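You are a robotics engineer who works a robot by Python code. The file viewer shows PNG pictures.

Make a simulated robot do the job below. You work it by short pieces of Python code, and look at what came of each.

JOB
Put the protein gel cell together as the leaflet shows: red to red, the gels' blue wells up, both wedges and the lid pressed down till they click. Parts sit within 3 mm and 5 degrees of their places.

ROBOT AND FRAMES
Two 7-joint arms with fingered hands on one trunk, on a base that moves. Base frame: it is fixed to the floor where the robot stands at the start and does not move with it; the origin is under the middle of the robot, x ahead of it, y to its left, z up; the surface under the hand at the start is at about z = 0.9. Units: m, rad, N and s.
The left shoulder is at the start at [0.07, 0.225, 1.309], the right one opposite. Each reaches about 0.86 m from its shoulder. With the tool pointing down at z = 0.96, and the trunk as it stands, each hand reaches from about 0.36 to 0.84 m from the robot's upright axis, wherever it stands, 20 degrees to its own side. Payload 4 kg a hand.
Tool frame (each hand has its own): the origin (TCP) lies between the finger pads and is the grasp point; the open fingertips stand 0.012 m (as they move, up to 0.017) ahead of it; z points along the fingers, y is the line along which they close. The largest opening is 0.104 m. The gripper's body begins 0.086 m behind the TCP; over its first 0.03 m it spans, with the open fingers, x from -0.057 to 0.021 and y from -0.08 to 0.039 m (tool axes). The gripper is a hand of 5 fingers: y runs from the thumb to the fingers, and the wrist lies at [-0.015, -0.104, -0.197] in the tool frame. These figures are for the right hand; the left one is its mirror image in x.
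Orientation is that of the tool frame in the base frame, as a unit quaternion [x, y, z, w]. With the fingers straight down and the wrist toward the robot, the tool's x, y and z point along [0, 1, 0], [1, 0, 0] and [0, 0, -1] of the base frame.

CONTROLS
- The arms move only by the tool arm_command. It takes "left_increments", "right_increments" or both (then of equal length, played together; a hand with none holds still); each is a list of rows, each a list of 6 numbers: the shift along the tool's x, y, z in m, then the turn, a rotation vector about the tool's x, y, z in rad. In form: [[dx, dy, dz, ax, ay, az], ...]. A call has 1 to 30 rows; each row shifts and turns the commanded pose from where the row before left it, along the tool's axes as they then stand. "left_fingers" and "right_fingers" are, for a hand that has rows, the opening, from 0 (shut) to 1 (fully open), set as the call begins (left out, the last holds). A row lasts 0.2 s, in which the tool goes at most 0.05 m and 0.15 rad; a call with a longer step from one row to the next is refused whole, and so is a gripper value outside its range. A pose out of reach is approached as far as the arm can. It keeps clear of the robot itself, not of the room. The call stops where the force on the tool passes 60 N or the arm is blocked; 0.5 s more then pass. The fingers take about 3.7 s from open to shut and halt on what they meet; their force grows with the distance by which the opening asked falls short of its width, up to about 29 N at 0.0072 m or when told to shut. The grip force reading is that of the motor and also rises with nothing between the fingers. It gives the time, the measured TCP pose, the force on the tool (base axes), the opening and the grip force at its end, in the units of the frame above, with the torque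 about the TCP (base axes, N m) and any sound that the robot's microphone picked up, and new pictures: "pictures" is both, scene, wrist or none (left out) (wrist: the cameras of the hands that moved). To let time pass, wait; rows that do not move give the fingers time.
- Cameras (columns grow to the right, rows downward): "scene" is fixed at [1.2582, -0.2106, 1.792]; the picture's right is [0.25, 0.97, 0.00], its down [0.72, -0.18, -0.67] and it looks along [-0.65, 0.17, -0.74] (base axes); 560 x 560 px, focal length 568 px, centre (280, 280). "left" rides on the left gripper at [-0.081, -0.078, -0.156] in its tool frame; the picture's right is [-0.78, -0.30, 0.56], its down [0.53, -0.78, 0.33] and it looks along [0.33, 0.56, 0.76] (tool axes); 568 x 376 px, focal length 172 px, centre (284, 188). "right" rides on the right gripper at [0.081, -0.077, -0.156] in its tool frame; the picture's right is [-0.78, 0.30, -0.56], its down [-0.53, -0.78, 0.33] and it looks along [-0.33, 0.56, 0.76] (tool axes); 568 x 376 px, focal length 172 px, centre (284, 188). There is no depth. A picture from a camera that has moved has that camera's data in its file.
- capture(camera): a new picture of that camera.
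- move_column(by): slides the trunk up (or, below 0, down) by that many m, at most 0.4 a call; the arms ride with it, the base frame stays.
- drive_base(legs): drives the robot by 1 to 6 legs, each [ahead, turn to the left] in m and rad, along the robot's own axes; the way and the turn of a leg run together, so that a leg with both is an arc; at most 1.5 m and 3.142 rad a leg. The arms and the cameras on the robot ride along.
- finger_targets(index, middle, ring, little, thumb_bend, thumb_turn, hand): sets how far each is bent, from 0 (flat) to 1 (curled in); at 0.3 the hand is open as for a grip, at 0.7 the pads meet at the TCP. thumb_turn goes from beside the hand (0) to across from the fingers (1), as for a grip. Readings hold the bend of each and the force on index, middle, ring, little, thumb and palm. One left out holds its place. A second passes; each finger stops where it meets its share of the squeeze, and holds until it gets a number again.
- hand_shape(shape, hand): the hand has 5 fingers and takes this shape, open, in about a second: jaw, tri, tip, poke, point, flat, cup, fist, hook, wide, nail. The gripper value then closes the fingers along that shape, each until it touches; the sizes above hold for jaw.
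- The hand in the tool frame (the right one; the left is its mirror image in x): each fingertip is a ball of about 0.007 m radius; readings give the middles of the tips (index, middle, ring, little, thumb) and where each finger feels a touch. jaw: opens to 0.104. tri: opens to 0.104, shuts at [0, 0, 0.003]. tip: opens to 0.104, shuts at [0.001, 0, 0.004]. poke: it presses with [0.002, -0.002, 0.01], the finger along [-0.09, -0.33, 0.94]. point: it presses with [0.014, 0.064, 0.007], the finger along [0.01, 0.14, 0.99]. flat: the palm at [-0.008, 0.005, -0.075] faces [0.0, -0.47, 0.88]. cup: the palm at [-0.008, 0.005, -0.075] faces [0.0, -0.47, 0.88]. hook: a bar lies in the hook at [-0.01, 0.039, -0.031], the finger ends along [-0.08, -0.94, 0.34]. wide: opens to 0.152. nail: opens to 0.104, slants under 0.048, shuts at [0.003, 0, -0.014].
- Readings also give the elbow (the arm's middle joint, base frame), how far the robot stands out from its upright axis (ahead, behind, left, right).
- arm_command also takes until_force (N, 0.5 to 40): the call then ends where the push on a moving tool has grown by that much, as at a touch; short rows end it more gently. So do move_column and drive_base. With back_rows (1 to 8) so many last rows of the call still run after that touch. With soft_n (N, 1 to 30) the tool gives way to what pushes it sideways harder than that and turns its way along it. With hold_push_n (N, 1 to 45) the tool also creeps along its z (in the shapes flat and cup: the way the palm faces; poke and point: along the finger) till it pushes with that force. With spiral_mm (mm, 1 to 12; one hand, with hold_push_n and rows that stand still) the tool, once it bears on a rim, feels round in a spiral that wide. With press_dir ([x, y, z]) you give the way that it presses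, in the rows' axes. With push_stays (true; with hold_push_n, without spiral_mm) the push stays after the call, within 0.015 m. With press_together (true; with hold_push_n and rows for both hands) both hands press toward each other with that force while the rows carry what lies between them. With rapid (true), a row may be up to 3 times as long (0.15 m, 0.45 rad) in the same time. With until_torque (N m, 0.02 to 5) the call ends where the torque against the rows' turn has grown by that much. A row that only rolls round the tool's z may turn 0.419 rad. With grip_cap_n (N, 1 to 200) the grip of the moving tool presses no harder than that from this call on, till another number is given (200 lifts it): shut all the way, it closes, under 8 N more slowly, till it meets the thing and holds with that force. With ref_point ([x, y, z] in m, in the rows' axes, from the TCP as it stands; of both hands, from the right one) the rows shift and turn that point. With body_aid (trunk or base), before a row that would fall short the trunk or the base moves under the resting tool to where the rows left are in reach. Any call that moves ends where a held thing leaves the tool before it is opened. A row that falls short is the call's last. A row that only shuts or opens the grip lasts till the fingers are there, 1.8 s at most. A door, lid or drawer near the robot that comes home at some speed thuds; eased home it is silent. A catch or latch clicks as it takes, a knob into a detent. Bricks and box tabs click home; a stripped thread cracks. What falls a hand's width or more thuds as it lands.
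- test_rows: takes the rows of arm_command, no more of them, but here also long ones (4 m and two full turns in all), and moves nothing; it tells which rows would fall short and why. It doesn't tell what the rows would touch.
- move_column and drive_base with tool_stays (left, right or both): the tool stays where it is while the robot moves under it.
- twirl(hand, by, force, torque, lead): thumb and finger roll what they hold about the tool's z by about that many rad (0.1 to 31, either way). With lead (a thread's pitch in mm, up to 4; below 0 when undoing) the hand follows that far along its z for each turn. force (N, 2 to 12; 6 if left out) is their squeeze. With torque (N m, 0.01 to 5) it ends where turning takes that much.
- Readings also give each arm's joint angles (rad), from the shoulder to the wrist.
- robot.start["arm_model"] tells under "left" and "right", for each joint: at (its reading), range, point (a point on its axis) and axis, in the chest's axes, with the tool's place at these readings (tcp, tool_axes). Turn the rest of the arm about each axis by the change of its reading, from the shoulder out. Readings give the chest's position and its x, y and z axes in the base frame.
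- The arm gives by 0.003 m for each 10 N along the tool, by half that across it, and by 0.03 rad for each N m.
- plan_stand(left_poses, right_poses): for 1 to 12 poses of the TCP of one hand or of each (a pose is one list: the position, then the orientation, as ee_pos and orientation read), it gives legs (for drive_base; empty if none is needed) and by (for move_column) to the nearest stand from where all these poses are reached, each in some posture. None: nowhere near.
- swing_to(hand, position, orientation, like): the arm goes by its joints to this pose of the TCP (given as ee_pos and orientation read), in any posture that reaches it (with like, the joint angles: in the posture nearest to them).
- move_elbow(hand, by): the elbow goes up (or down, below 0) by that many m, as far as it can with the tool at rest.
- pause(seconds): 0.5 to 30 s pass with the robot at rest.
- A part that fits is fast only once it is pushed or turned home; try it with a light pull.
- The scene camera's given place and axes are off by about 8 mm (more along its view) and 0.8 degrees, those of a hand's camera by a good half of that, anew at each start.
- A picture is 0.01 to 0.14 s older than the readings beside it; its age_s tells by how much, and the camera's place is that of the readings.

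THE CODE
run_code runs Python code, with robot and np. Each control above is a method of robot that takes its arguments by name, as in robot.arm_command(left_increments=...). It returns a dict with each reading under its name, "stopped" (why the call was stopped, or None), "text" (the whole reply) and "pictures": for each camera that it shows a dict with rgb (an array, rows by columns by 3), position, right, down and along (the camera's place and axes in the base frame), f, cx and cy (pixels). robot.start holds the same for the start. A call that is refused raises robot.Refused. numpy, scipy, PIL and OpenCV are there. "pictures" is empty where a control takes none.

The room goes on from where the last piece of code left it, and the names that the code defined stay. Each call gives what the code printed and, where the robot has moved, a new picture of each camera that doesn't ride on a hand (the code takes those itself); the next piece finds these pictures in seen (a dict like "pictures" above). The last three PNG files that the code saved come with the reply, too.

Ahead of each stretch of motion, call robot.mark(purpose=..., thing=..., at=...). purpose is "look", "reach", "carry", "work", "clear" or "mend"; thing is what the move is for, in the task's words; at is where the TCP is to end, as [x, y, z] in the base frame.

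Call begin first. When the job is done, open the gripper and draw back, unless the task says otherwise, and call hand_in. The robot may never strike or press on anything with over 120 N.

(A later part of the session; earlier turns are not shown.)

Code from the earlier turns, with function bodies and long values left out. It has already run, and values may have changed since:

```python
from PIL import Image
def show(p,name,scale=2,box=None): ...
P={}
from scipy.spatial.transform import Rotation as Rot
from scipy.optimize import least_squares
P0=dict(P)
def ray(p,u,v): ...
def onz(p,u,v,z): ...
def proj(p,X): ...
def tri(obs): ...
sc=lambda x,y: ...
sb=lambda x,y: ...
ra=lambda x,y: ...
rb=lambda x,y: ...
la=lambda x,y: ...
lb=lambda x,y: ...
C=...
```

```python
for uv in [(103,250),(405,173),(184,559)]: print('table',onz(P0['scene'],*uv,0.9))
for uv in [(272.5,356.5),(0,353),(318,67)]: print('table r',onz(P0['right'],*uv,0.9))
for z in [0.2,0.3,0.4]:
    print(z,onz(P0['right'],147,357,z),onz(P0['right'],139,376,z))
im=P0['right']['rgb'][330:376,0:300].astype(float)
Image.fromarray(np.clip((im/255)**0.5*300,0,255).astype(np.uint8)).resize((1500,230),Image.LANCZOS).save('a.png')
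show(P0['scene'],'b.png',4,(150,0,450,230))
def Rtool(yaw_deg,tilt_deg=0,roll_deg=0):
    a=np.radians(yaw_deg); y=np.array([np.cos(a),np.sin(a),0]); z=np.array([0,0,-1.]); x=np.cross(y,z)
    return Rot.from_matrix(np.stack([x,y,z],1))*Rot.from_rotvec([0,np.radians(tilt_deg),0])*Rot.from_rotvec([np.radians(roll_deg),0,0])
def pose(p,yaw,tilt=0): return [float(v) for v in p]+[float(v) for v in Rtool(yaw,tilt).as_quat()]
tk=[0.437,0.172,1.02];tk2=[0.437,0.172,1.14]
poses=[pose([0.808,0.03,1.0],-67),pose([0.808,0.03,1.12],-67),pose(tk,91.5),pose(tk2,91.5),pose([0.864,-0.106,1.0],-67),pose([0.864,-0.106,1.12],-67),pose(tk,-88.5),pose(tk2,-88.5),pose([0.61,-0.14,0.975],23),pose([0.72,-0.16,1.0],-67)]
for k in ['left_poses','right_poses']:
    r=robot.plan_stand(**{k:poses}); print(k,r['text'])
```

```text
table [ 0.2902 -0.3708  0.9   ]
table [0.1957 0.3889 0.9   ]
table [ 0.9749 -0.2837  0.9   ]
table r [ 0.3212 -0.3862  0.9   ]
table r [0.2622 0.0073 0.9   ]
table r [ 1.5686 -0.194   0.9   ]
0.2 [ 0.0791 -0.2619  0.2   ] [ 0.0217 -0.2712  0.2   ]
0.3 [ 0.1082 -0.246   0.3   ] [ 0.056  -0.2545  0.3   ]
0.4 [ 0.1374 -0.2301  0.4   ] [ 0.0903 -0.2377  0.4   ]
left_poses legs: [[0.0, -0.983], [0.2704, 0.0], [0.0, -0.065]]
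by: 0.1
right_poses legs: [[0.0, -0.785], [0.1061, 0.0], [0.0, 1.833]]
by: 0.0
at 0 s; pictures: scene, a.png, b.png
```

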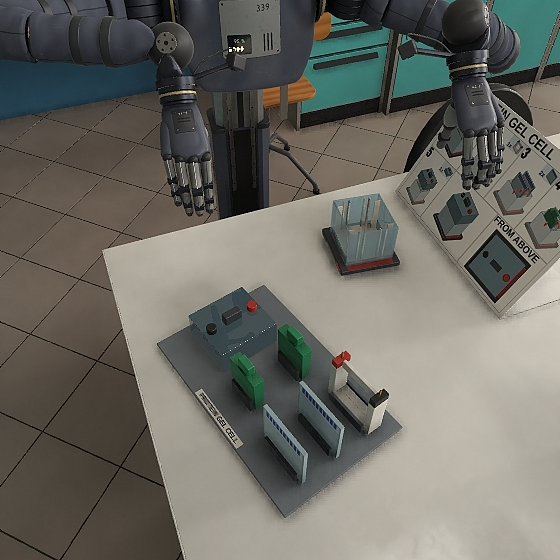

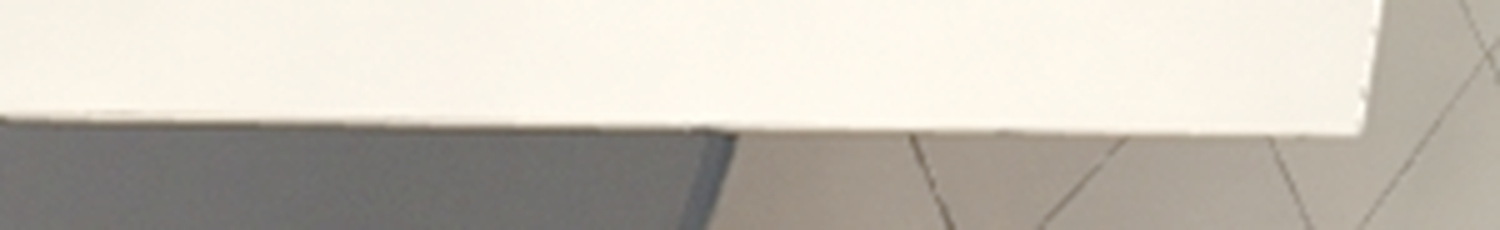

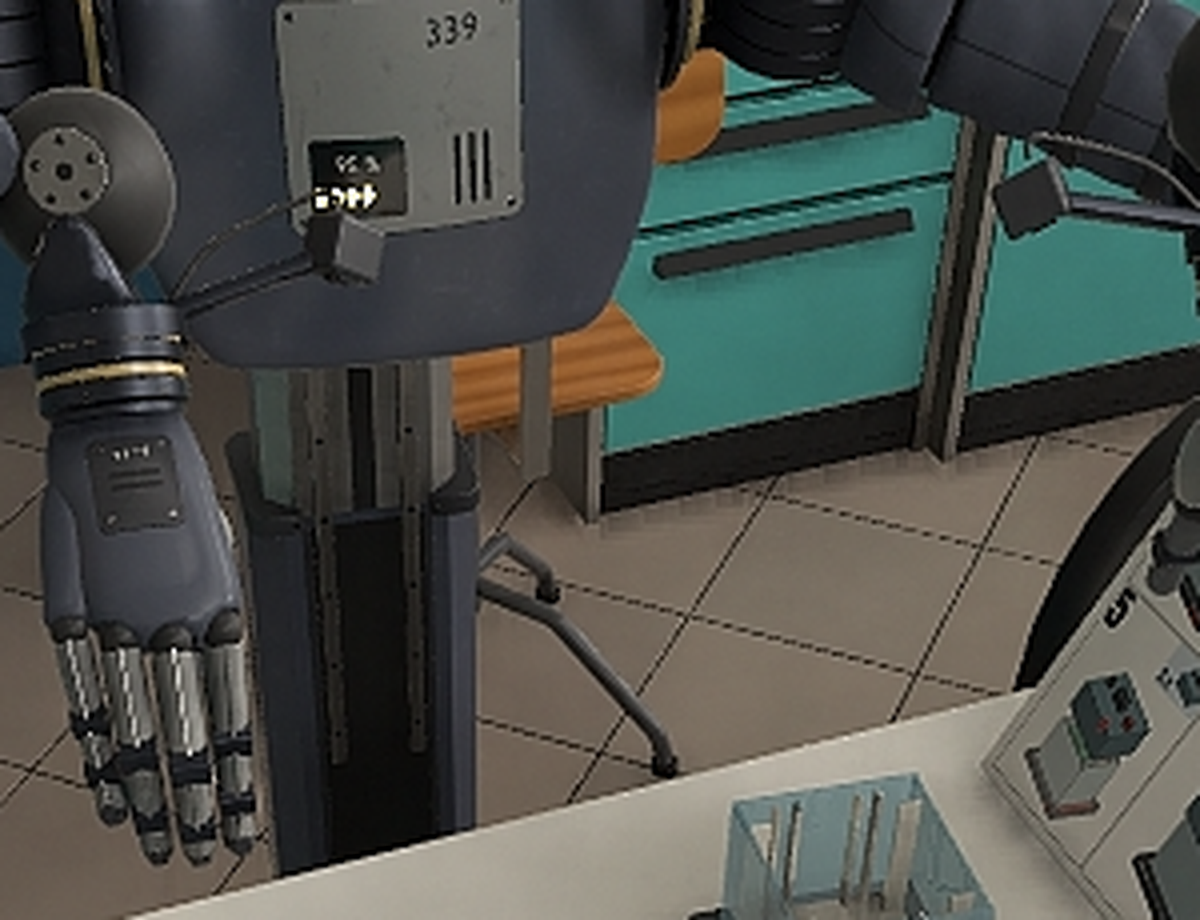

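```python
AM=robot.start['arm_model']
def rv(a,t):
    a=np.array(a)/np.linalg.norm(a);K=np.array([[0,-a[2],a[1]],[a[2],0,-a[0]],[-a[1],a[0],0]])
    return np.eye(3)+np.sin(t)*K+(1-np.cos(t))*K@K
def fk(h,q):
    m=AM[h];R=np.eye(3);t=np.zeros(3);pts=[]
    for i in range(7):
        p=np.array(m['point'][i]);Ri=rv(m['axis'][i],q[i]-m['at'][i])
        pts.append(R@p+t)
        t=R@(p-Ri@p)+t;R=R@Ri
    return R@np.array(m['tcp'])+t,R@np.array(m['tool_axes']).T,pts
def wristdist(h,p,R,base):
    w=np.array(p)+R.apply([-0.015 if h=='right' else 0.015,-0.104,-0.197])
    Rb=rv([0,0,1],base[2]);s=Rb@np.array([0.07,-0.225 if h=='right' else 0.225,0])+np.array([base[0],base[1],base[3]])
    return np.linalg.norm(w-s),Rb.T@(w-np.array([base[0],base[1],base[3]]))
names=['core','coreU','tk+','tk+U','gel2','gel2U','tk-','tk-U','lid','wedge']
for h,b in [('right',(0,0,np.radians(50),1.309)),('right',(0,0,np.radians(60),1.309)),('right',(0.04,0.02,np.radians(50),1.309)),('left',(0,0,np.radians(-70),1.309)),('left',(0.05,-0.05,np.radians(-65),1.309))]:
    print(h,b)
    for n,p in zip(names,poses):
        d,w=wristdist(h,p[:3],Rot.from_quat(p[3:]),b); print('  ',n,round(d,3),w)
# leaflet
for o in [[(P0['scene'],(390+660/6,70+1495/6)),(P0['left'],(175+738/6,205+57/6))],[(P0['scene'],(390+815/6,70+497/6)),(P0['left'],(175+255/6,205+800/6))]]:
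    print(tri(o))
```

```text
right (0, 0, np.float64(0.8726646259971648), 1.309)
   core 0.587 [ 0.5762 -0.5002 -0.112 ]
   coreU 0.576 [ 0.5762 -0.5002  0.008 ]
   tk+ 0.3 [ 0.3447 -0.3043 -0.092 ]
   tk+U 0.287 [ 0.3447 -0.3043  0.028 ]
   gel2 0.607 [ 0.508  -0.6305 -0.112 ]
   gel2U 0.597 [ 0.508  -0.6305  0.008 ]
   tk- 0.429 [ 0.4806 -0.1441 -0.092 ]
   tk-U 0.419 [ 0.4806 -0.1441  0.028 ]
   lid 0.348 [ 0.1854 -0.5234 -0.137 ]
   wedge 0.462 [ 0.3741 -0.5549 -0.112 ]
right (0, 0, np.float64(1.0471975511965976), 1.309)
   core 0.562 [ 0.4806 -0.5927 -0.112 ]
   coreU 0.551 [ 0.4806 -0.5927  0.008 ]
   tk+ 0.271 [ 0.2866 -0.3596 -0.092 ]
   tk+U 0.257 [ 0.2866 -0.3596  0.028 ]
   gel2 0.592 [ 0.3908 -0.7092 -0.112 ]
   gel2U 0.581 [ 0.3908 -0.7092  0.008 ]
   tk- 0.389 [ 0.4483 -0.2253 -0.092 ]
   tk-U 0.379 [ 0.4483 -0.2253  0.028 ]
   lid 0.351 [ 0.0917 -0.5477 -0.137 ]
   wedge 0.45 [ 0.272  -0.6115 -0.112 ]
right (0.04, 0.02, np.float64(0.8726646259971648), 1.309)
   core 0.543 [ 0.5352 -0.4824 -0.112 ]
   coreU 0.532 [ 0.5352 -0.4824  0.008 ]
   tk+ 0.259 [ 0.3037 -0.2866 -0.092 ]
   tk+U 0.243 [ 0.3037 -0.2866  0.028 ]
   gel2 0.566 [ 0.467  -0.6127 -0.112 ]
   gel2U 0.555 [ 0.467  -0.6127  0.008 ]
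   tk- 0.393 [ 0.4396 -0.1263 -0.092 ]
   tk-U 0.384 [ 0.4396 -0.1263  0.028 ]
   lid 0.321 [ 0.1443 -0.5056 -0.137 ]
   wedge 0.423 [ 0.3331 -0.5371 -0.112 ]
left (0, 0, np.float64(-1.2217304763960306), 1.309)
   core 0.57 [ 0.1435  0.7791 -0.112 ]
   coreU 0.559 [0.1435 0.7791 0.008 ]
   tk+ 0.218 [ 0.0817  0.4222 -0.092 ]
   tk+U 0.2 [0.0817 0.4222 0.028 ]
   gel2 0.612 [ 0.2905  0.7852 -0.112 ]
   gel2U 0.602 [0.2905 0.7852 0.008 ]
   tk- 0.353 [-0.106   0.5167 -0.092 ]
   tk-U 0.342 [-0.106   0.5167  0.028 ]
   lid 0.354 [ 0.3307  0.4207 -0.137 ]
   wedge 0.476 [ 0.292   0.6314 -0.112 ]
left (0.05, -0.05, np.float64(-1.1344640137963142), 1.309)
   core 0.532 [ 0.1444  0.7394 -0.112 ]
   coreU 0.52 [0.1444 0.7394 0.008 ]
   tk+ 0.189 [ 0.0517  0.3893 -0.092 ]
   tk+U 0.168 [0.0517 0.3893 0.028 ]
   gel2 0.565 [ 0.2914  0.7327 -0.112 ]
   gel2U 0.554 [0.2914 0.7327 0.008 ]
   tk- 0.35 [-0.127   0.4998 -0.092 ]
   tk-U 0.339 [-0.127   0.4998  0.028 ]
   lid 0.302 [ 0.2996  0.3661 -0.137 ]
   wedge 0.427 [ 0.2794  0.5794 -0.112 ]
(array([0.6848, 0.3808, 0.8992]), [array([-3.3,  1. ]), array([-2.1,  0.3])])
(array([0.4657, 0.4901, 1.1235]), [array([-1.8,  2.1]), array([-3.4,  1.9])])
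at 0 s; pictures: none, as the robot has not moved
```

```python
S=dict(robot.start)
def cur(h='right'):
    return np.array(S[h+'_ee_pos'],float),Rot.from_quat(S[h+'_orientation'])
def rows_from(p,R,wps):
    rows=[]
    for p2,R2 in wps:
        rows.append([float(v) for v in np.r_[R.inv().apply(np.array(p2)-p),(R.inv()*R2).as_rotvec()]]);p,R=np.array(p2,float),R2
    return rows
def test(h,wps,hd=0):
    Rb=Rot.from_rotvec([0,0,-np.radians(hd)])
    w=[(Rb.apply(p),Rb*R) for p,R in wps]
    r=robot.test_rows(**{h+'_increments':rows_from(*cur(h),w)});return r['text']
core=np.array([0.808,0.03,1.0]);up=np.array([0,0,0.13]);tkk=np.array([0.437,0.172,1.015]);g2=np.array([0.864,-0.106,0.995]);g1=np.array([0.838,-0.043,0.995])
lid=np.array([0.61,-0.14,0.975])
for hd in [45,52,60]:
    print('==',hd)
    print(test('right',[(core+up,Rtool(-67)),(core,Rtool(-67)),(core+up,Rtool(-67)),((core+tkk)/2+up,Rtool(12)),(tkk+up,Rtool(91.5)),(tkk,Rtool(91.5)),(tkk+up,Rtool(91.5)),((core+tkk)/2+up,Rtool(12)),(g2+up,Rtool(-67)),(g2,Rtool(-67)),(g2+up,Rtool(-67)),(tkk+up,Rtool(-88.5)),(tkk,Rtool(-88.5))],hd))
    print(test('right',[(lid+up,Rtool(23)),(lid,Rtool(23)),(lid+up,Rtool(23)),(tkk+up,Rtool(-88.5)),(tkk,Rtool(-88.5))],hd))
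```

```text
== 45
right hand would fall short: row 12, 13 (row 12: joint 3, 7 at its end (1 is at the shoulder); short by 0.105 m and 0.087 rad; another posture of the arm reaches the last pose; with body_aid the robot looks for a place from which the rows are in reach)
right fingertips at the last pose, as now bent (base frame): [[0.395, -0.234, 1.012], [0.382, -0.223, 1.011], [0.37, -0.211, 1.015], [0.36, -0.199, 1.034], [0.471, -0.145, 1.013]]
right hand would fall short: row 4, 5 (row 4: joint 3, 7 at its end (1 is at the shoulder); short by 0.044 m and 0.262 rad; another posture of the arm reaches the last pose; with body_aid the robot looks for a place from which the rows are in reach)
right fingertips at the last pose, as now bent (base frame): [[0.395, -0.234, 1.012], [0.382, -0.223, 1.011], [0.37, -0.211, 1.015], [0.36, -0.199, 1.034], [0.471, -0.145, 1.013]]
== 52
right hand would fall short: row 12, 13 (row 12: joint 3, 7 at its end (1 is at the shoulder); short by 0.151 m and 0.122 rad; another posture of the arm reaches the last pose; with body_aid the robot looks for a place from which the rows are in reach)
right fingertips at the last pose, as now bent (base frame): [[0.364, -0.28, 1.012], [0.352, -0.268, 1.011], [0.341, -0.255, 1.015], [0.333, -0.242, 1.034], [0.45, -0.201, 1.013]]
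right hand would fall short: row 4, 5 (row 4: joint 3, 7 at its end (1 is at the shoulder); short by 0.088 m and 0.489 rad; another posture of the arm reaches the last pose; with body_aid the robot looks for a place from which the rows are in reach)
right fingertips at the last pose, as now bent (base frame): [[0.364, -0.28, 1.012], [0.352, -0.268, 1.011], [0.341, -0.255, 1.015], [0.333, -0.242, 1.034], [0.45, -0.201, 1.013]]
== 60
right hand would fall short: row 12, 13 (row 12: joint 6 at its end (1 is at the shoulder); short by 0.377 m and 0.279 rad; another posture of the arm reaches the last pose; with body_aid the robot looks for a place from which the rows are in reach)
right fingertips at the last pose, as now bent (base frame): [[0.321, -0.328, 1.012], [0.312, -0.314, 1.011], [0.303, -0.3, 1.015], [0.296, -0.286, 1.034], [0.418, -0.262, 1.013]]
right hand would fall short: row 1, 2, 3, 4, 5 (row 1: joint 4 at its end (1 is at the shoulder); short by 0.393 m and 0.471 rad; another posture of the arm reaches the last pose; with body_aid the robot looks for a place from which the rows are in reach)
right fingertips at the last pose, as now bent (base frame): [[0.321, -0.328, 1.012], [0.312, -0.314, 1.011], [0.303, -0.3, 1.015], [0.297, -0.286, 1.034], [0.418, -0.262, 1.013]]
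at 0 s; pictures: scene
```

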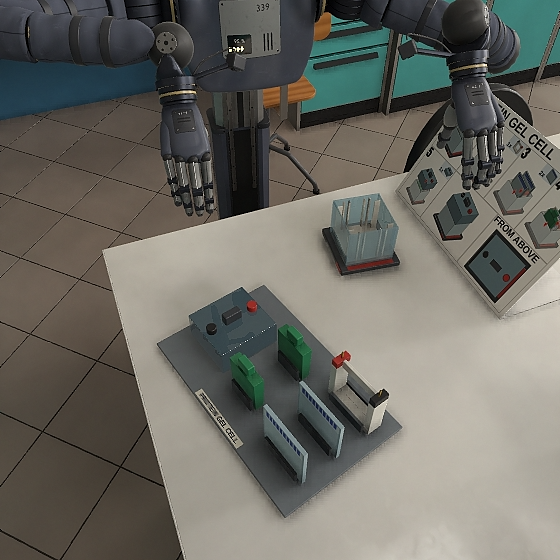

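```python
w1=np.array([0.69,-0.05,1.0]);w2=np.array([0.725,-0.15,1.0])
sh=lambda t:t.split('right fingertips')[0].split('left fingertips')[0].strip()
for hd in [35,40,45,50]:
    print('==',hd)
    pre=[(core+up,Rtool(-67)),((core+tkk)/2+up,Rtool(12)),(tkk+up,Rtool(91.5))]
    print('gel',sh(test('right',pre+[(tkk+[0,-0.04,0],Rtool(91.5)),(tkk+up+[0,-0.04,0],Rtool(91.5)),((core+tkk)/2+up,Rtool(12)),(g2+up,Rtool(-67)),(g2,Rtool(-67)),(g1,Rtool(-67)),(core,Rtool(-67))],hd)))
    print('wedge',sh(test('right',pre+[(w2+up,Rtool(113)),(w2,Rtool(113)),(w2+up,Rtool(113)),(tkk+up,Rtool(91.5)),(w1+up,Rtool(113)),(w1,Rtool(113))],hd)))
    print('lid203',sh(test('right',pre+[(lid+up,Rtool(203)),(lid,Rtool(203)),(lid+up,Rtool(203)),(tkk+up,Rtool(91.5)),(tkk,Rtool(91.5))],hd)))
    print('lid23',sh(test('right',pre+[(lid+up,Rtool(23)),(lid,Rtool(23)),(lid+up,Rtool(23)),(tkk+up,Rtool(-88.5)),(tkk,Rtool(-88.5))],hd)))
```

```text
== 35
gel right hand would fall short: row 8 (row 8: the arm is stretched; short by 0.011 m and 0.0 rad; another posture of the arm reaches the last pose; with body_aid the robot looks for a place from which the rows are in reach)
wedge every row is in reach
lid203 every row is in reach
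lid23 right hand would fall short: row 8 (row 8: joint 3, 7 at its end (1 is at the shoulder); short by 0.099 m and 0.017 rad; another posture of the arm reaches the last pose; with body_aid the robot looks for a place from which the rows are in reach)
== 40
gel every row is in reach
wedge every row is in reach
lid203 every row is in reach
lid23 right hand would fall short: row 7, 8 (row 7: joint 3, 7 at its end (1 is at the shoulder); short by 0.017 m and 0.087 rad; another posture of the arm reaches the last pose; with body_aid the robot looks for a place from which the rows are in reach)
== 45
gel every row is in reach
wedge every row is in reach
lid203 every row is in reach
lid23 right hand would fall short: row 7, 8 (row 7: joint 3, 7 at its end (1 is at the shoulder); short by 0.053 m and 0.297 rad; another posture of the arm reaches the last pose; with body_aid the robot looks for a place from which the rows are in reach)
== 50
gel every row is in reach
wedge every row is in reach
lid203 every row is in reach
lid23 right hand would fall short: row 7, 8 (row 7: joint 3, 7 at its end (1 is at the shoulder); short by 0.081 m and 0.436 rad; another posture of the arm reaches the last pose; with body_aid the robot looks for a place from which the rows are in reach)
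at 0 s; pictures: scene
```

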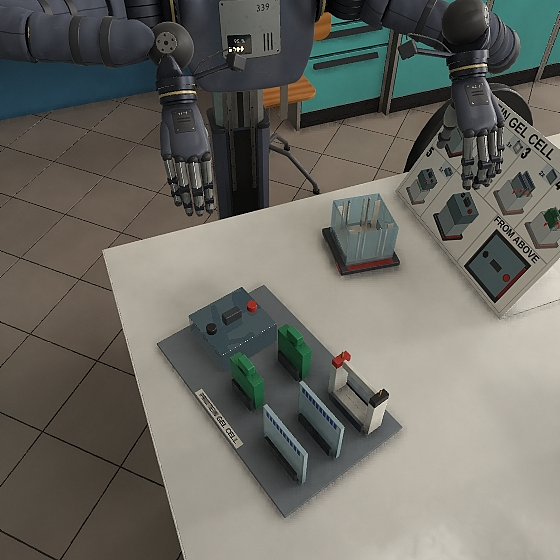

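```python
def corr(p,c):
    B=np.stack([p['right'],p['down'],p['along']],1)
    U,_,Vt=np.linalg.svd(B);B=U@Vt
    B2=B@Rot.from_rotvec(c[3:6]).as_matrix()
    q=dict(p);q['position']=np.array(p['position'])+B@c[:3];q['right'],q['down'],q['along']=B2[:,0],B2[:,1],B2[:,2]
    return q
for k in P0: P0[k]['cam']=k
C['tablecorner']=[(P0['scene'],(102.7,250)),(P0['right'],(272.5,356.8))]
C['leafcorner']=[(P0['scene'],(390+660/6,70+1495/6)),(P0['left'],(175+738/6,205+57/6))]
C['leaf3']=[(P0['scene'],(390+815/6,70+497/6)),(P0['left'],(175+255/6,205+800/6))]
C['leafred']=[(P0['scene'],(390+698/6,70+1246/6)),(P0['left'],(175+666/6,205+159/6))]
C['leafred2']=[(P0['scene'],(390+479/6,70+849/6)),(P0['left'],(175+778/6,205+614/6))]
keys=list(C);cams=['scene','left','right']
def res(x):
    r=[];cc={k:x[6*i:6*i+6] for i,k in enumerate(cams)}
    for k in cams:
        s=1 if k=='scene' else 0.55
        r+=list(cc[k][:3]/(0.006*s))+list(cc[k][3:]/(0.01*s))
    for i,k in enumerate(keys):
        X=x[18+3*i:21+3*i]
        for p,uv in C[k]: r+=list((proj(corr(p,cc[p['cam']]),X)[0]-uv)/0.5)
    return np.array(r)
x0=np.r_[np.zeros(18),np.concatenate([tri(C[k])[0] for k in keys])]
s=least_squares(res,x0,loss='soft_l1')
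CC={k:s.x[6*i:6*i+6] for i,k in enumerate(cams)};print(CC)
for k in keys: print(k,*tri([(corr(p,CC[p['cam']]),uv) for p,uv in C[k]]))
ps,pl=corr(P0['scene'],CC['scene']),corr(P0['left'],CC['left'])
# leaflet top edge
o,d1=ray(ps,390+640/6,70+168/6);_,d2=ray(ps,390+1010/6,70+466/6);n=np.cross(d1,d2)
for uv in [(175+50/6,205+750/6),(175+50/6,205+1000/6)]:
    o2,d=ray(pl,*uv);print('leaf top',o2+d*((o-o2)@n)/(d@n))
for z in [0.8,0.9,1.0,1.1]: print('chair top',onz(ps,503,83,z))
```

```text
{'scene': array([-0.0002,  0.0104,  0.0025,  0.0007, -0.0088, -0.0114]), 'left': array([-0.0004, -0.0022,  0.0016,  0.0044, -0.0012, -0.0062]), 'right': array([-0.0002,  0.0017, -0.0116, -0.0007, -0.0002,  0.0035])}
trayA [ 0.4976 -0.0608  0.9082] [array([0.1, 0.1]), array([-0. , -0.1]), array([0.6, 0. ])]
trayB [ 0.5976 -0.2894  0.9088] [array([0.3, 0.1]), array([0.1, 0.1])]
trayD [0.8626 0.097  0.9054] [array([-0.3, -0.2]), array([0.1, 0.2]), array([-0.4,  0. ])]
redknob [ 0.5974 -0.1049  0.9738] [array([0.1, 0. ]), array([0.1, 0. ]), array([0.2, 0. ])]
blackknob [ 0.6311 -0.1861  0.9723] [array([0.2, 0. ]), array([0.1, 0.1])]
pinB [0.8531 0.0457 1.0264] [array([-0.3,  0.1]), array([ 0. , -0.2]), array([-0.1,  0.2])]
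pinR [0.7733 0.0104 1.0281] [array([ 0. , -0.1]), array([-0.3,  0.5]), array([-0.3, -0.6])]
lidFL [ 0.641 -0.069  0.962] [array([ 0. , -0.2]), array([0.2, 0.1]), array([-0.4,  0.2])]
g1near [ 0.7998 -0.0659  1.0089] [array([0.1, 0. ]), array([0., 0.]), array([0., 0.])]
g1far [ 0.8912 -0.0259  1.0068] [array([-0.1,  0.1]), array([-0.1, -0. ]), array([ 0. , -0.1])]
g2near [ 0.8265 -0.1297  1.0076] [array([ 0.4, -0. ]), array([ 0.3, -0. ]), array([0.1, 0.4])]
g2far [ 0.9183 -0.0895  1.0074] [array([ 0., -0.]), array([-0.,  0.]), array([-0. , -0.1])]
tankFR [0.493  0.1156 1.0077] [array([0. , 0.5]), array([-1.4, -0.6]), array([ 1.1, -0. ])]
tankFL [0.4922 0.2199 1.0055] [array([0.1, 0. ]), array([0.1, 0. ])]
tankNR [0.3826 0.1144 1.0061] [array([-0.1, -0.1]), array([-0.6, -0.2])]
tankNL [0.3811 0.2187 1.0055] [array([-0.2, -0. ]), array([-0.4, -0.1])]
baseFR [0.5067 0.1021 0.9141] [array([ 0.1, -0. ]), array([0.1, 0. ]), array([0., 0.])]
baseFL [0.5051 0.233  0.9137] [array([-0.1, -0. ]), array([-0.2, -0. ])]
tablecorner [ 0.312  -0.3836  0.9048] [array([-0.2, -0.1]), array([-0.2, -0.2])]
leafcorner [0.687  0.3729 0.9003] [array([-0.3,  0.1]), array([-0.2,  0. ])]
leaf3 [0.4698 0.473  1.1277] [array([ 0.1, -0.1]), array([ 0.2, -0.1])]
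leafred [0.6338 0.3972 0.9593] [array([ 0.1, -0. ]), array([ 0.1, -0. ])]
leafred2 [0.4665 0.3929 0.9902] [array([ 0.2, -0.1]), array([ 0.2, -0. ])]
leaf top [0.4936 0.4959 1.1667]
leaf top [0.4505 0.4772 1.1761]
chair top [-0.3104  0.9474  0.8   ]
chair top [-0.1503  0.8295  0.9   ]
chair top [0.0099 0.7115 1.    ]
chair top [0.17   0.5936 1.1   ]
at 0 s; pictures: none, as the robot has not moved
```

```python
from scipy.spatial.transform import Slerp
LOG=[];PIC=[]
def upd(r,quiet=False,h='right'):
    S.update({k:v for k,v in r.items() if k!='pictures'});LOG.append({k:v for k,v in r.items() if k!='pictures'})
    if not quiet:
        p,R=cur(h);M=R.as_matrix()
        print('t',r.get('time_s'),'stop',r['stopped'],'p',p,'yaw',round(np.degrees(np.arctan2(M[1,1],M[0,1])),2),'z',M[:,2],'F',r.get(h+'_force'),'M',r.get(h+'_moment'),'w',r.get(h+'_gripper_width'),'gf',r.get(h+'_gripper_force'),'ff',r.get(h+'_finger forces'))
        ex={k:v for k,v in r.items() if k not in robot.start}
        if ex: print('  extra',ex)
    return r
def snap(*cs):
    out=[]
    for c in cs:
        r=robot.capture(camera=c);p=dict(r['pictures'][c]);p['cam']=c;p['S']={k:v for k,v in S.items() if k not in('pictures','arm_model','text')};p['id']=len(PIC);PIC.append(p);out.append(p);print('pic',p['id'],c)
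    return out
for c in cams:
    P0[c]['S']={k:v for k,v in S.items() if k not in('pictures','arm_model','text')};P0[c]['id']=len(PIC);PIC.append(P0[c])
def ease(n):
    w=np.ones(n)
    if n>=5: w[0]=w[-1]=0.4;w[1]=w[-2]=0.8
    elif n>=3: w[0]=w[-1]=0.6
    return np.cumsum(w)/w.sum()
def path(h,wps,v=0.04,w=0.135,smooth=0.0,start=None):
    p,R=start or cur(h);PP=[p];RR=[R]
    for p2,R2 in wps:
        p2=np.array(p2,float);d=(R.inv()*R2).as_rotvec();n=max(2,int(40*max(np.linalg.norm(p2-p)/v,np.linalg.norm(d)/w)))
        for t in np.arange(1,n+1)/n: PP.append(p+(p2-p)*t);RR.append(R*Rot.from_rotvec(d*t))
        p,R=p2,R2
    PP=np.array(PP)
    if smooth:
        k=int(40*smooth);Q=PP.copy()
        for i in range(len(PP)):
            m=min(k,i,len(PP)-1-i);Q[i]=PP[i-m:i+m+1].mean(0)
        PP=Q
    L=(len(PP)-1)/40;n=max(1,int(np.ceil(L)))
    while np.max(np.diff(np.r_[0,ease(n)]))*L>1.001:n+=1
    idx=np.round(ease(n)*(len(PP)-1)).astype(int)
    return rows_from(PP[0],RR[0],[(PP[i],RR[i]) for i in idx])
def go(h,wps,fingers=None,v=0.04,w=0.135,smooth=0.0,hold=0,**kw):
    rows=path(h,wps,v,w,smooth)+[[0.]*6]*hold
    assert len(rows)<=30,len(rows)
    t=robot.test_rows(**{h+'_increments':rows})['text']
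    if 'every row is in reach' not in t: print('NOT MOVED',t);return None
    if fingers is not None: kw[h+'_fingers']=fingers
    return upd(robot.arm_command(**{h+'_increments':rows},**kw),h=h)
robot.mark(purpose='clear',thing='leaflet',at=[0.396,0.05,1.13])
r=go('left',[([0.396,0.05,1.13],Rtool(-65))])
print(r['text'])
a,b=snap('scene','left');show(a,'a.png',6,(390,70,560,330));show(b,'b.png',2)
```

```text
t 2.7 stop stopped in row 7 (left hand): the arm was blocked (upper arm on something outside); the commanded pose is now the measured one p [0.4648 0.1461 1.1565] yaw -36.88 z [ 0.0215  0.0063 -0.9997] F [-0.2, 0.5, -0.4] M [-0.01, 0.01, -0.01] w 0.1038 gf 0.1 ff [0.0, 0.1, 0.0, 0.0, 0.1, 0.1]
  extra {"left joints allow a turn about the tool's z of": [3.491, -2.793], 'the left forearm leant on something, up to 55 N': '', 'hardest press of base, trunk or arm so far': '63 N', 'stops so far': 1, 'stopped in row 7 (left hand)': 'the arm was blocked (upper arm on something outside); the commanded pose is now the measured one'}
time_s: 2.7
left_ee_pos: [0.4648, 0.1461, 1.1565]
left_orientation: [0.894, 0.447, 0.011, 0.002]
left_force: [-0.2, 0.5, -0.4]
left_moment: [-0.01, 0.01, -0.01]
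left_gripper_width: 0.1038
left_gripper_force: 0.1
left_shape: jaw
left_bend: [0.3, 0.3, 0.3, 0.3, 0.3, 0.97]
left_finger forces: [0.0, 0.1, 0.0, 0.0, 0.1, 0.1]
left_fingertips: [[-0.0056, 0.0583, 0.0027], [0.0108, 0.0593, 0.0038], [0.0285, 0.0592, 0.0001], [0.043, 0.0572, -0.0185], [-0.0002, -0.0585, 0.0018]]
left_joint angles: [1.072, 0.895, -0.813, 2.225, 1.185, -1.466, 0.492]
left_elbow: [0.2703, 0.473, 1.2146]
right_ee_pos: [0.4815, -0.163, 1.1663]
right_orientation: [0.708, 0.707, 0.0, 0.0]
right_force: [-0.8, 0.4, 0.0]
right_moment: [0.02, 0.04, 0.02]
right_gripper_width: 0.1038
right_gripper_force: 0.1
right_shape: jaw
right_bend: [0.3, 0.3, 0.3, 0.3, 0.3, 0.97]
right_finger forces: [0.1, 0.0, 0.0, 0.0, 0.1, 0.1]
right_fingertips: [[0.0061, 0.0588, 0.0027], [-0.0115, 0.0591, 0.0039], [-0.0277, 0.0587, 0.0], [-0.0425, 0.057, -0.0186], [-0.0001, -0.0591, 0.002]]
right_joint angles: [1.902, 0.902, -1.747, 2.238, 1.148, -1.37, 1.395]
right_elbow: [0.2786, -0.4722, 1.3748]
left joints allow a turn about the tool's z of: [3.491, -2.793]
the left forearm leant on something, up to 55 N
trunk travel left (down, up): [-0.803, 0.137]
robot x, y, heading: [-0.0004, -0.0014, 0.0]
stands out: [0.558, 0.27, 0.548, 0.541]
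chest position: [-0.0009, -0.0018, 1.307]
chest axes: [[1.0, -0.0001, 0.0005], [0.0001, 1.0, 0.0012], [-0.0005, -0.0012, 1.0]]
hardest press of base, trunk or arm so far: 63 N
stops so far: 1
stopped in row 7 (left hand): the arm was blocked (upper arm on something outside); the commanded pose is now the measured one
pic 3 scene
pic 4 left
at 3 s; hardest press of base, trunk or arm so far: 63 N; pictures: scene, a.png, b.png
```

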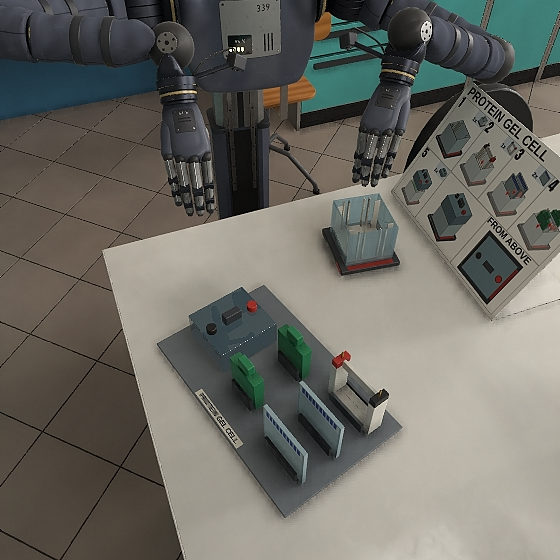

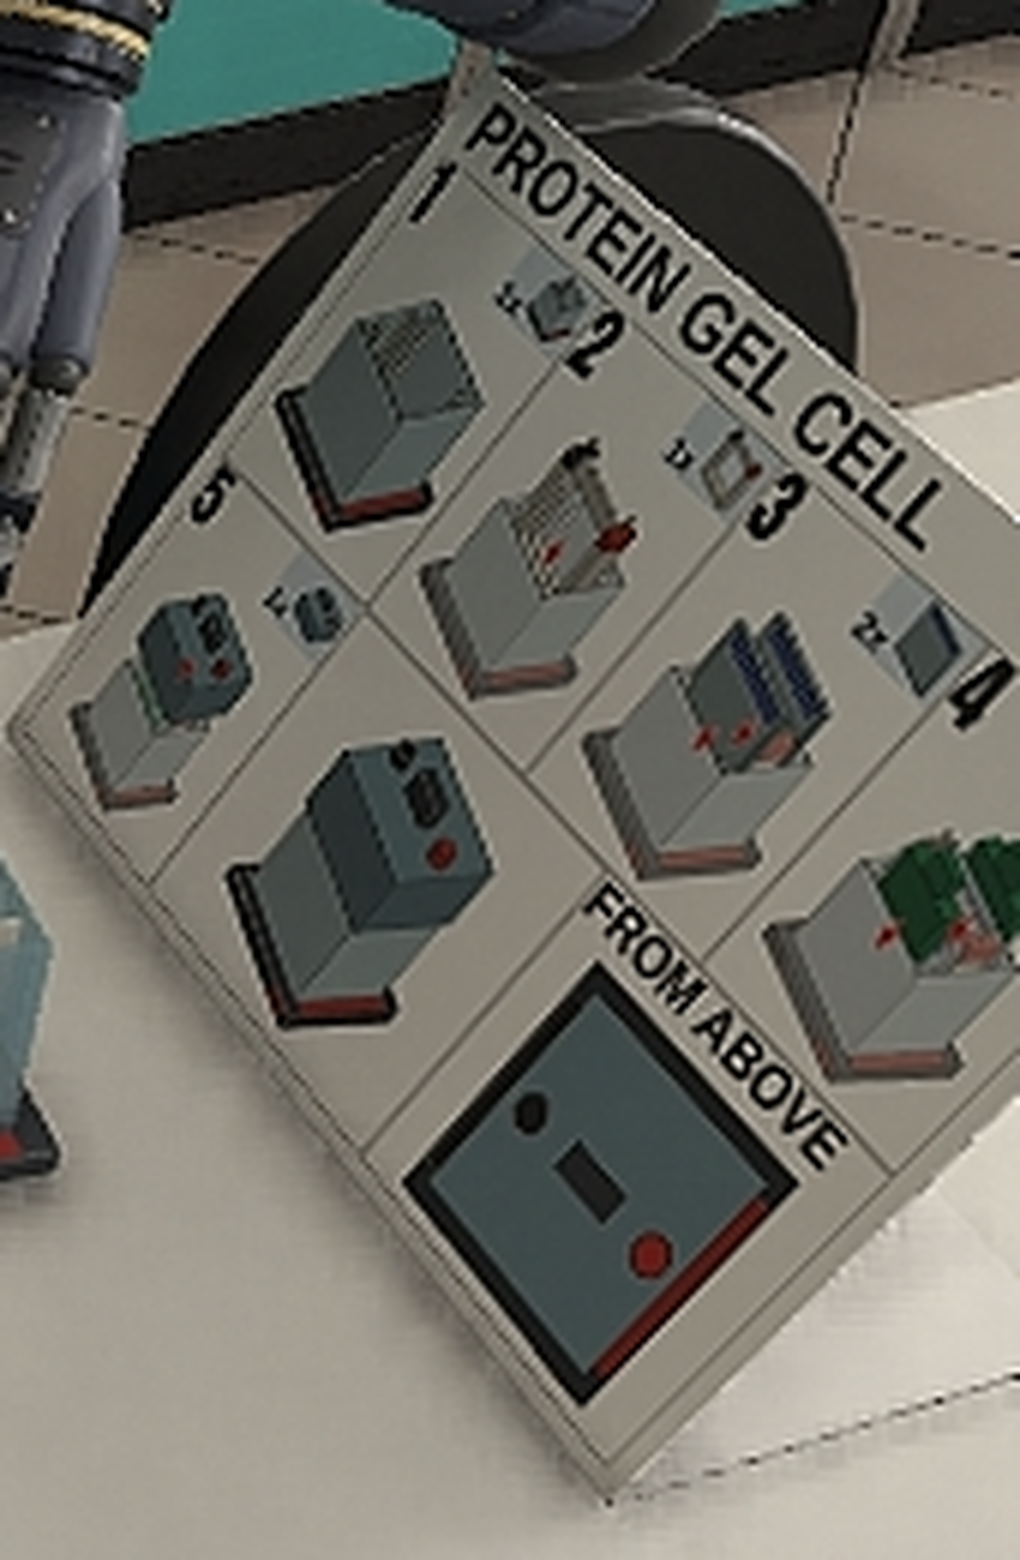

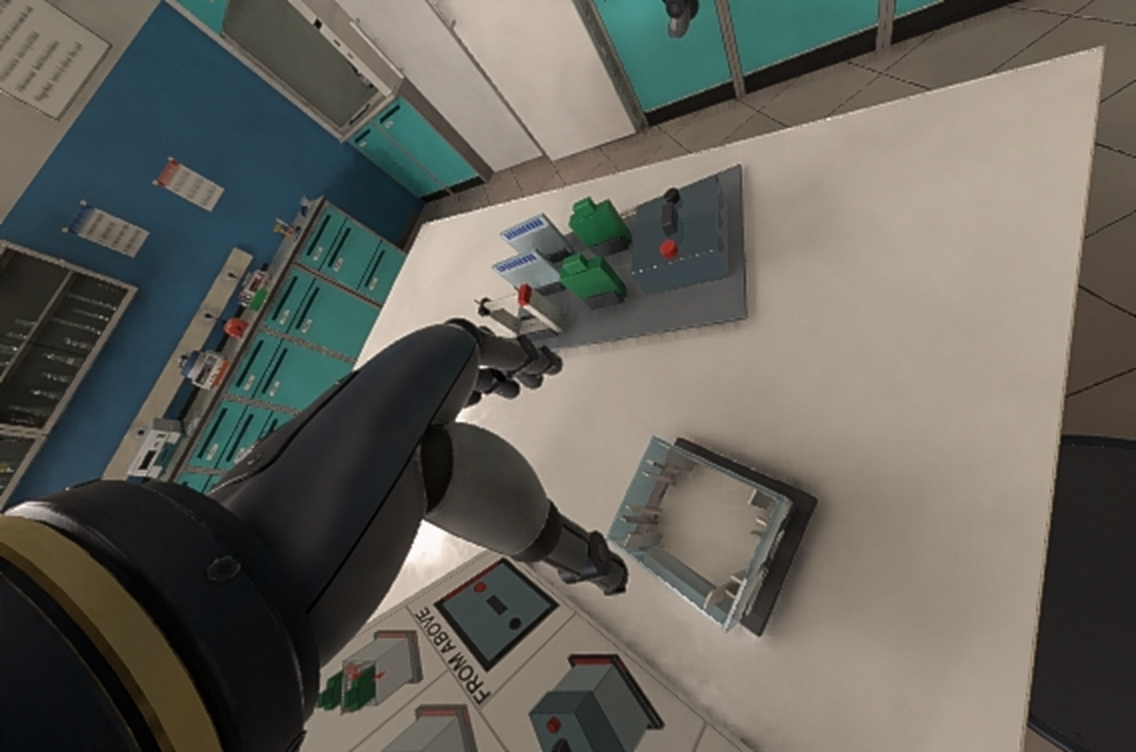

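```python
robot.mark(purpose='mend',thing='leaflet',at=list(S['left_ee_pos']))
r=upd(robot.move_elbow(hand='left',by=0.12),h='left');print(r['left_elbow'],r['left_joint angles'])
```

```text
t 4.2 stop None p [0.4645 0.147  1.1571] yaw -36.77 z [ 0.0197  0.0054 -0.9998] F [-0.4, -0.3, 0.6] M [0.03, 0.0, 0.0] w 0.1038 gf 0.1 ff [0.1, 0.1, 0.0, 0.0, 0.0, 0.1]
  extra {'hardest press of base, trunk or arm so far': '63 N', 'stops so far': 1}
[0.2526, 0.5, 1.3284] [1.686, 1.044, -1.541, 2.225, 1.316, -1.091, 0.625]
at 4 s; hardest press of base, trunk or arm so far: 63 N; pictures: scene
```

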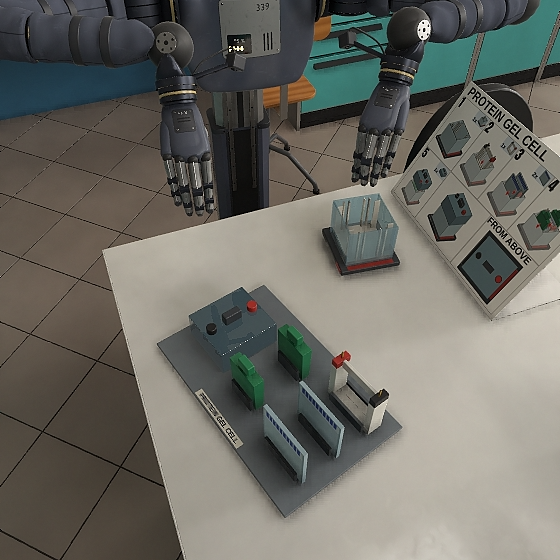

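```python
robot.mark(purpose='clear',thing='leaflet',at=[0.375,0.045,1.17])
r=go('left',[([0.375,0.045,1.17],Rtool(-60))],v=0.03)
print(r['left_elbow'],r['left_joint angles'],r['stands out'])
a,b=snap('scene','left');show(b,'b.png',2)
ps=corr(a,CC['scene'])
print('leaf corners',onz(ps,390+5/6,70+735/6,0.9),onz(ps,390+607/6,70+1500/6,0.9),onz(ps,390+487/6,70+62/6,1.167))
print('before',onz(ps,390+28/6,70+728/6,0.9),onz(ps,390+660/6,70+1495/6,0.9))
```

```text
t 6.1 stop None p [0.3734 0.0472 1.1698] yaw -59.98 z [-0.0019 -0.0005 -1.    ] F [0.0, 0.2, 0.1] M [0.01, -0.02, -0.01] w 0.1038 gf 0.0 ff [0.0, 0.0, 0.1, 0.0, 0.0, 0.0]
  extra {"left joints allow a turn about the tool's z of": [3.665, -2.967], 'hardest press of base, trunk or arm so far': '63 N', 'stops so far': 1}
[0.3043, 0.457, 1.3456] [1.723, 0.824, -1.496, 2.353, 1.447, -1.065, 0.567] [0.558, 0.27, 0.52, 0.54]
pic 5 scene
pic 6 left
leaf corners [0.2667 0.3053 0.9   ] [0.6847 0.3558 0.9   ] [0.2512 0.4534 1.167 ]
before [0.2646 0.316  0.9   ] [0.6868 0.3737 0.9   ]
at 6 s; hardest press of base, trunk or arm so far: 63 N; pictures: scene, b.png
```

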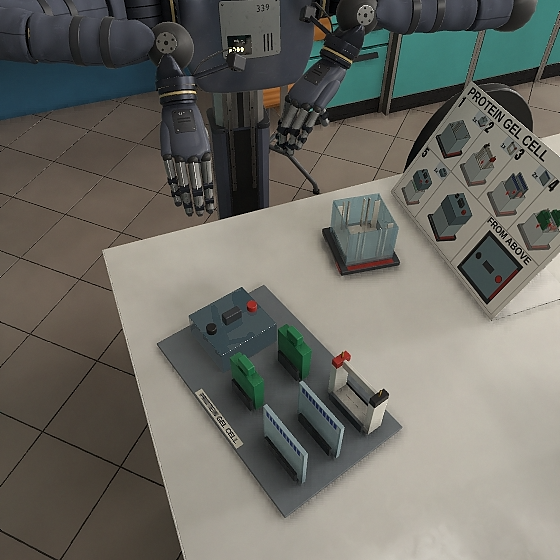

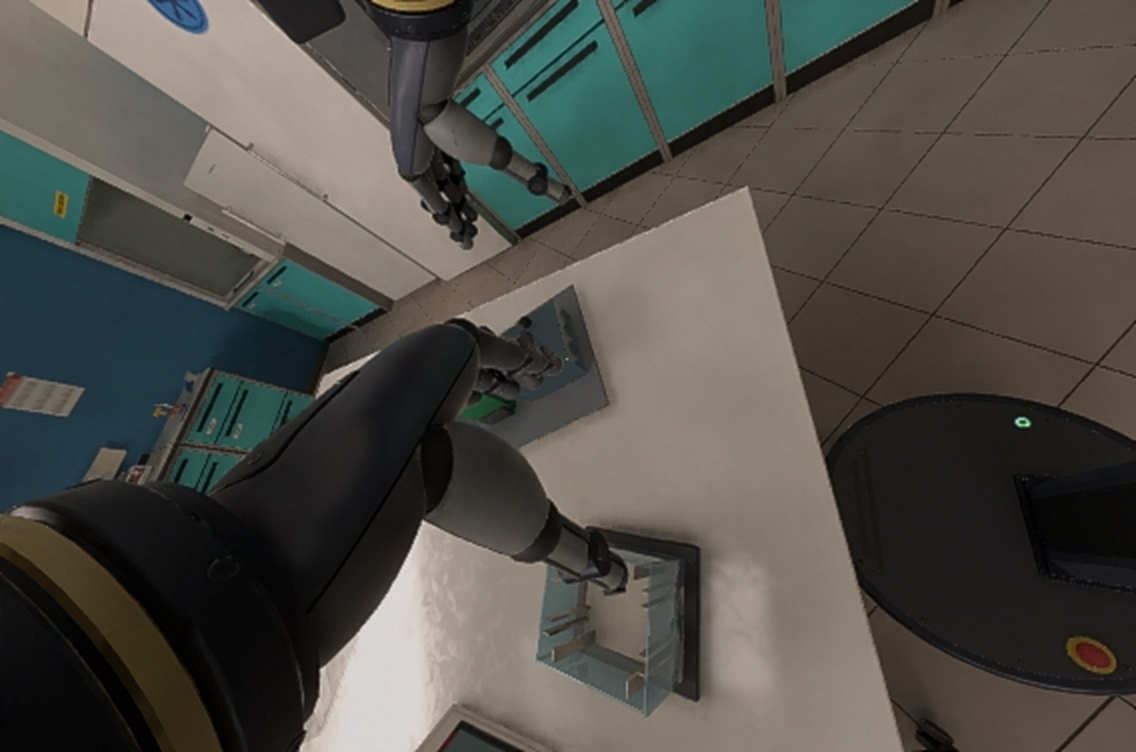

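```python
robot.mark(purpose='reach',thing='electrode core',at=[0.439,0.257,1.166])
r=upd(robot.drive_base(legs=[[0,0.855]]));print(r['robot x, y, heading'],r['left_ee_pos'],r['left_elbow'],r['right_elbow'])
a,b,c=snap('scene','left','right');show(b,'b.png',2);show(c,'c.png',2)
```

```text
t 8.8 stop None p [0.445  0.2473 1.1638] yaw 47.91 z [-0.0007 -0.0019 -1.    ] F [1.1, 0.0, -0.4] M [-0.02, 0.0, -0.02] w 0.1038 gf 0.1 ff [0.1, 0.0, 0.0, 0.1, 0.0, 0.0]
  extra {'hardest press of base, trunk or arm so far': '63 N', 'stops so far': 1}
[0.0025, 0.0016, 0.834] [0.2161, 0.3089, 1.1705] [-0.1319, 0.5319, 1.348] [0.5357, -0.108, 1.3744]
pic 7 scene
pic 8 left
pic 9 right
at 9 s; hardest press of base, trunk or arm so far: 63 N; pictures: scene, b.png, c.png
```

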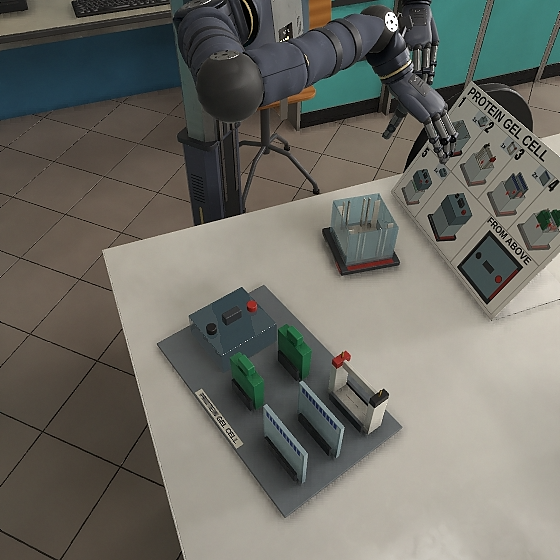

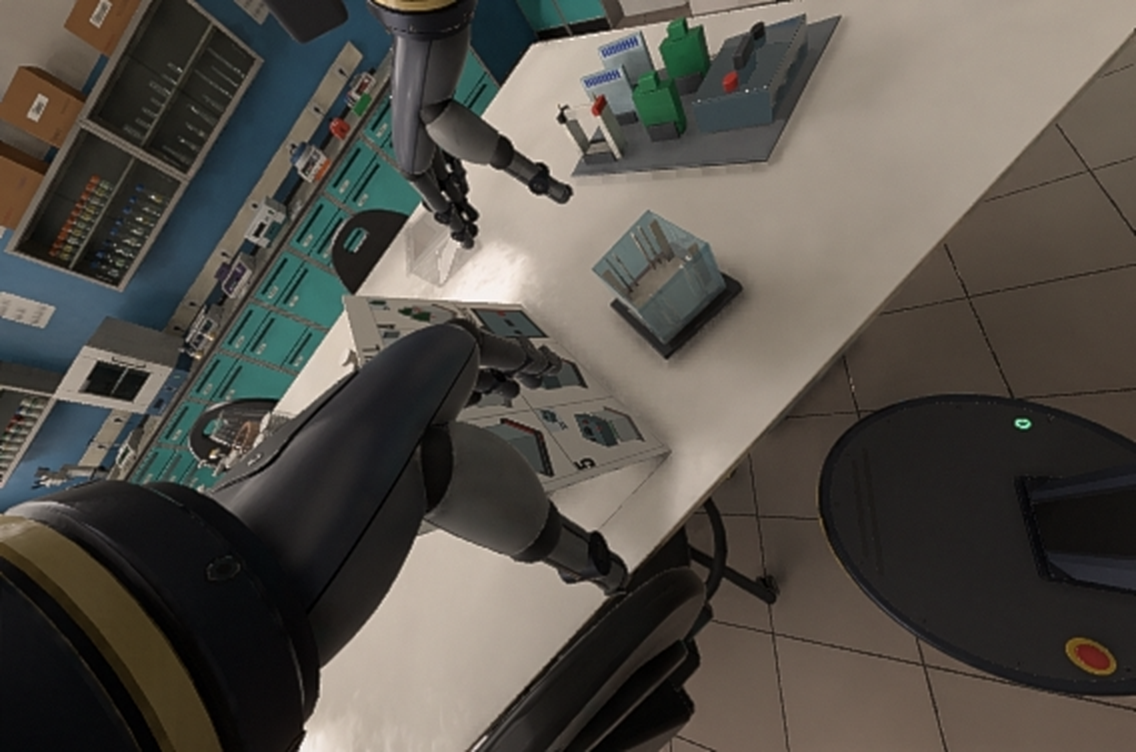

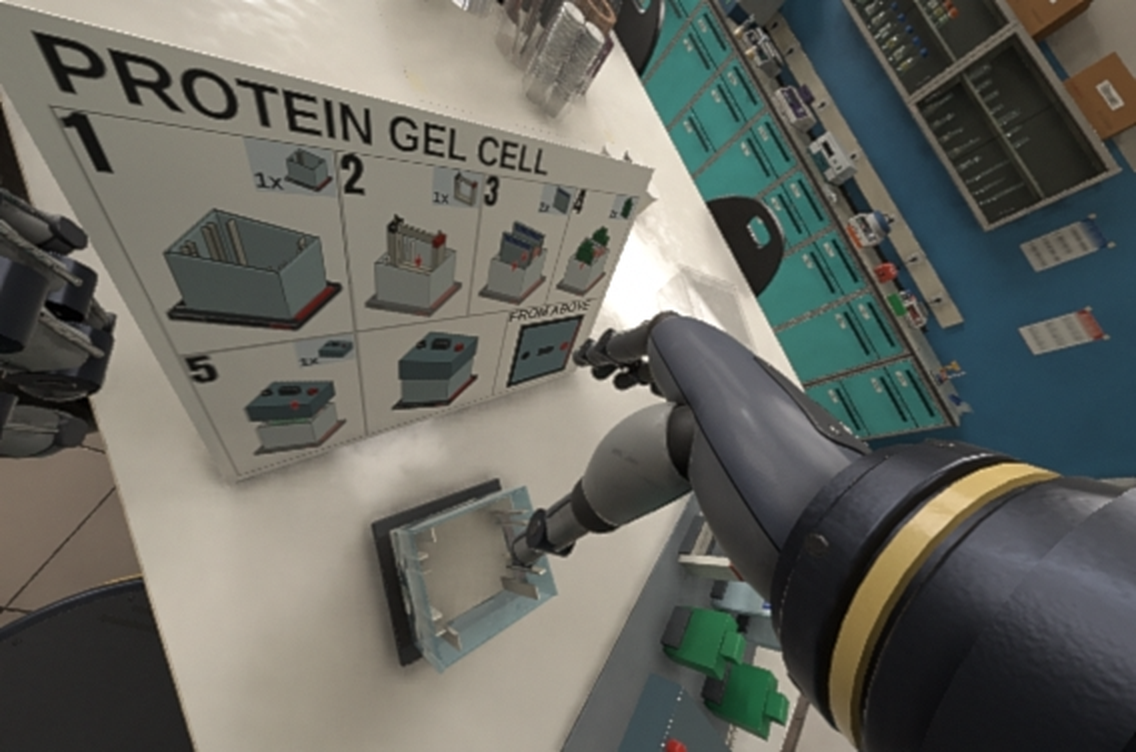

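```python
show(PIC[9],'a.png',10,(180,230,290,345))
show(PIC[4],'b.png',10,(298,210,415,325))
show(PIC[8],'c.png',12,(290,98,380,188))
```

```text
at 9 s; hardest press of base, trunk or arm so far: 63 N; pictures: a.png, b.png, c.png
```

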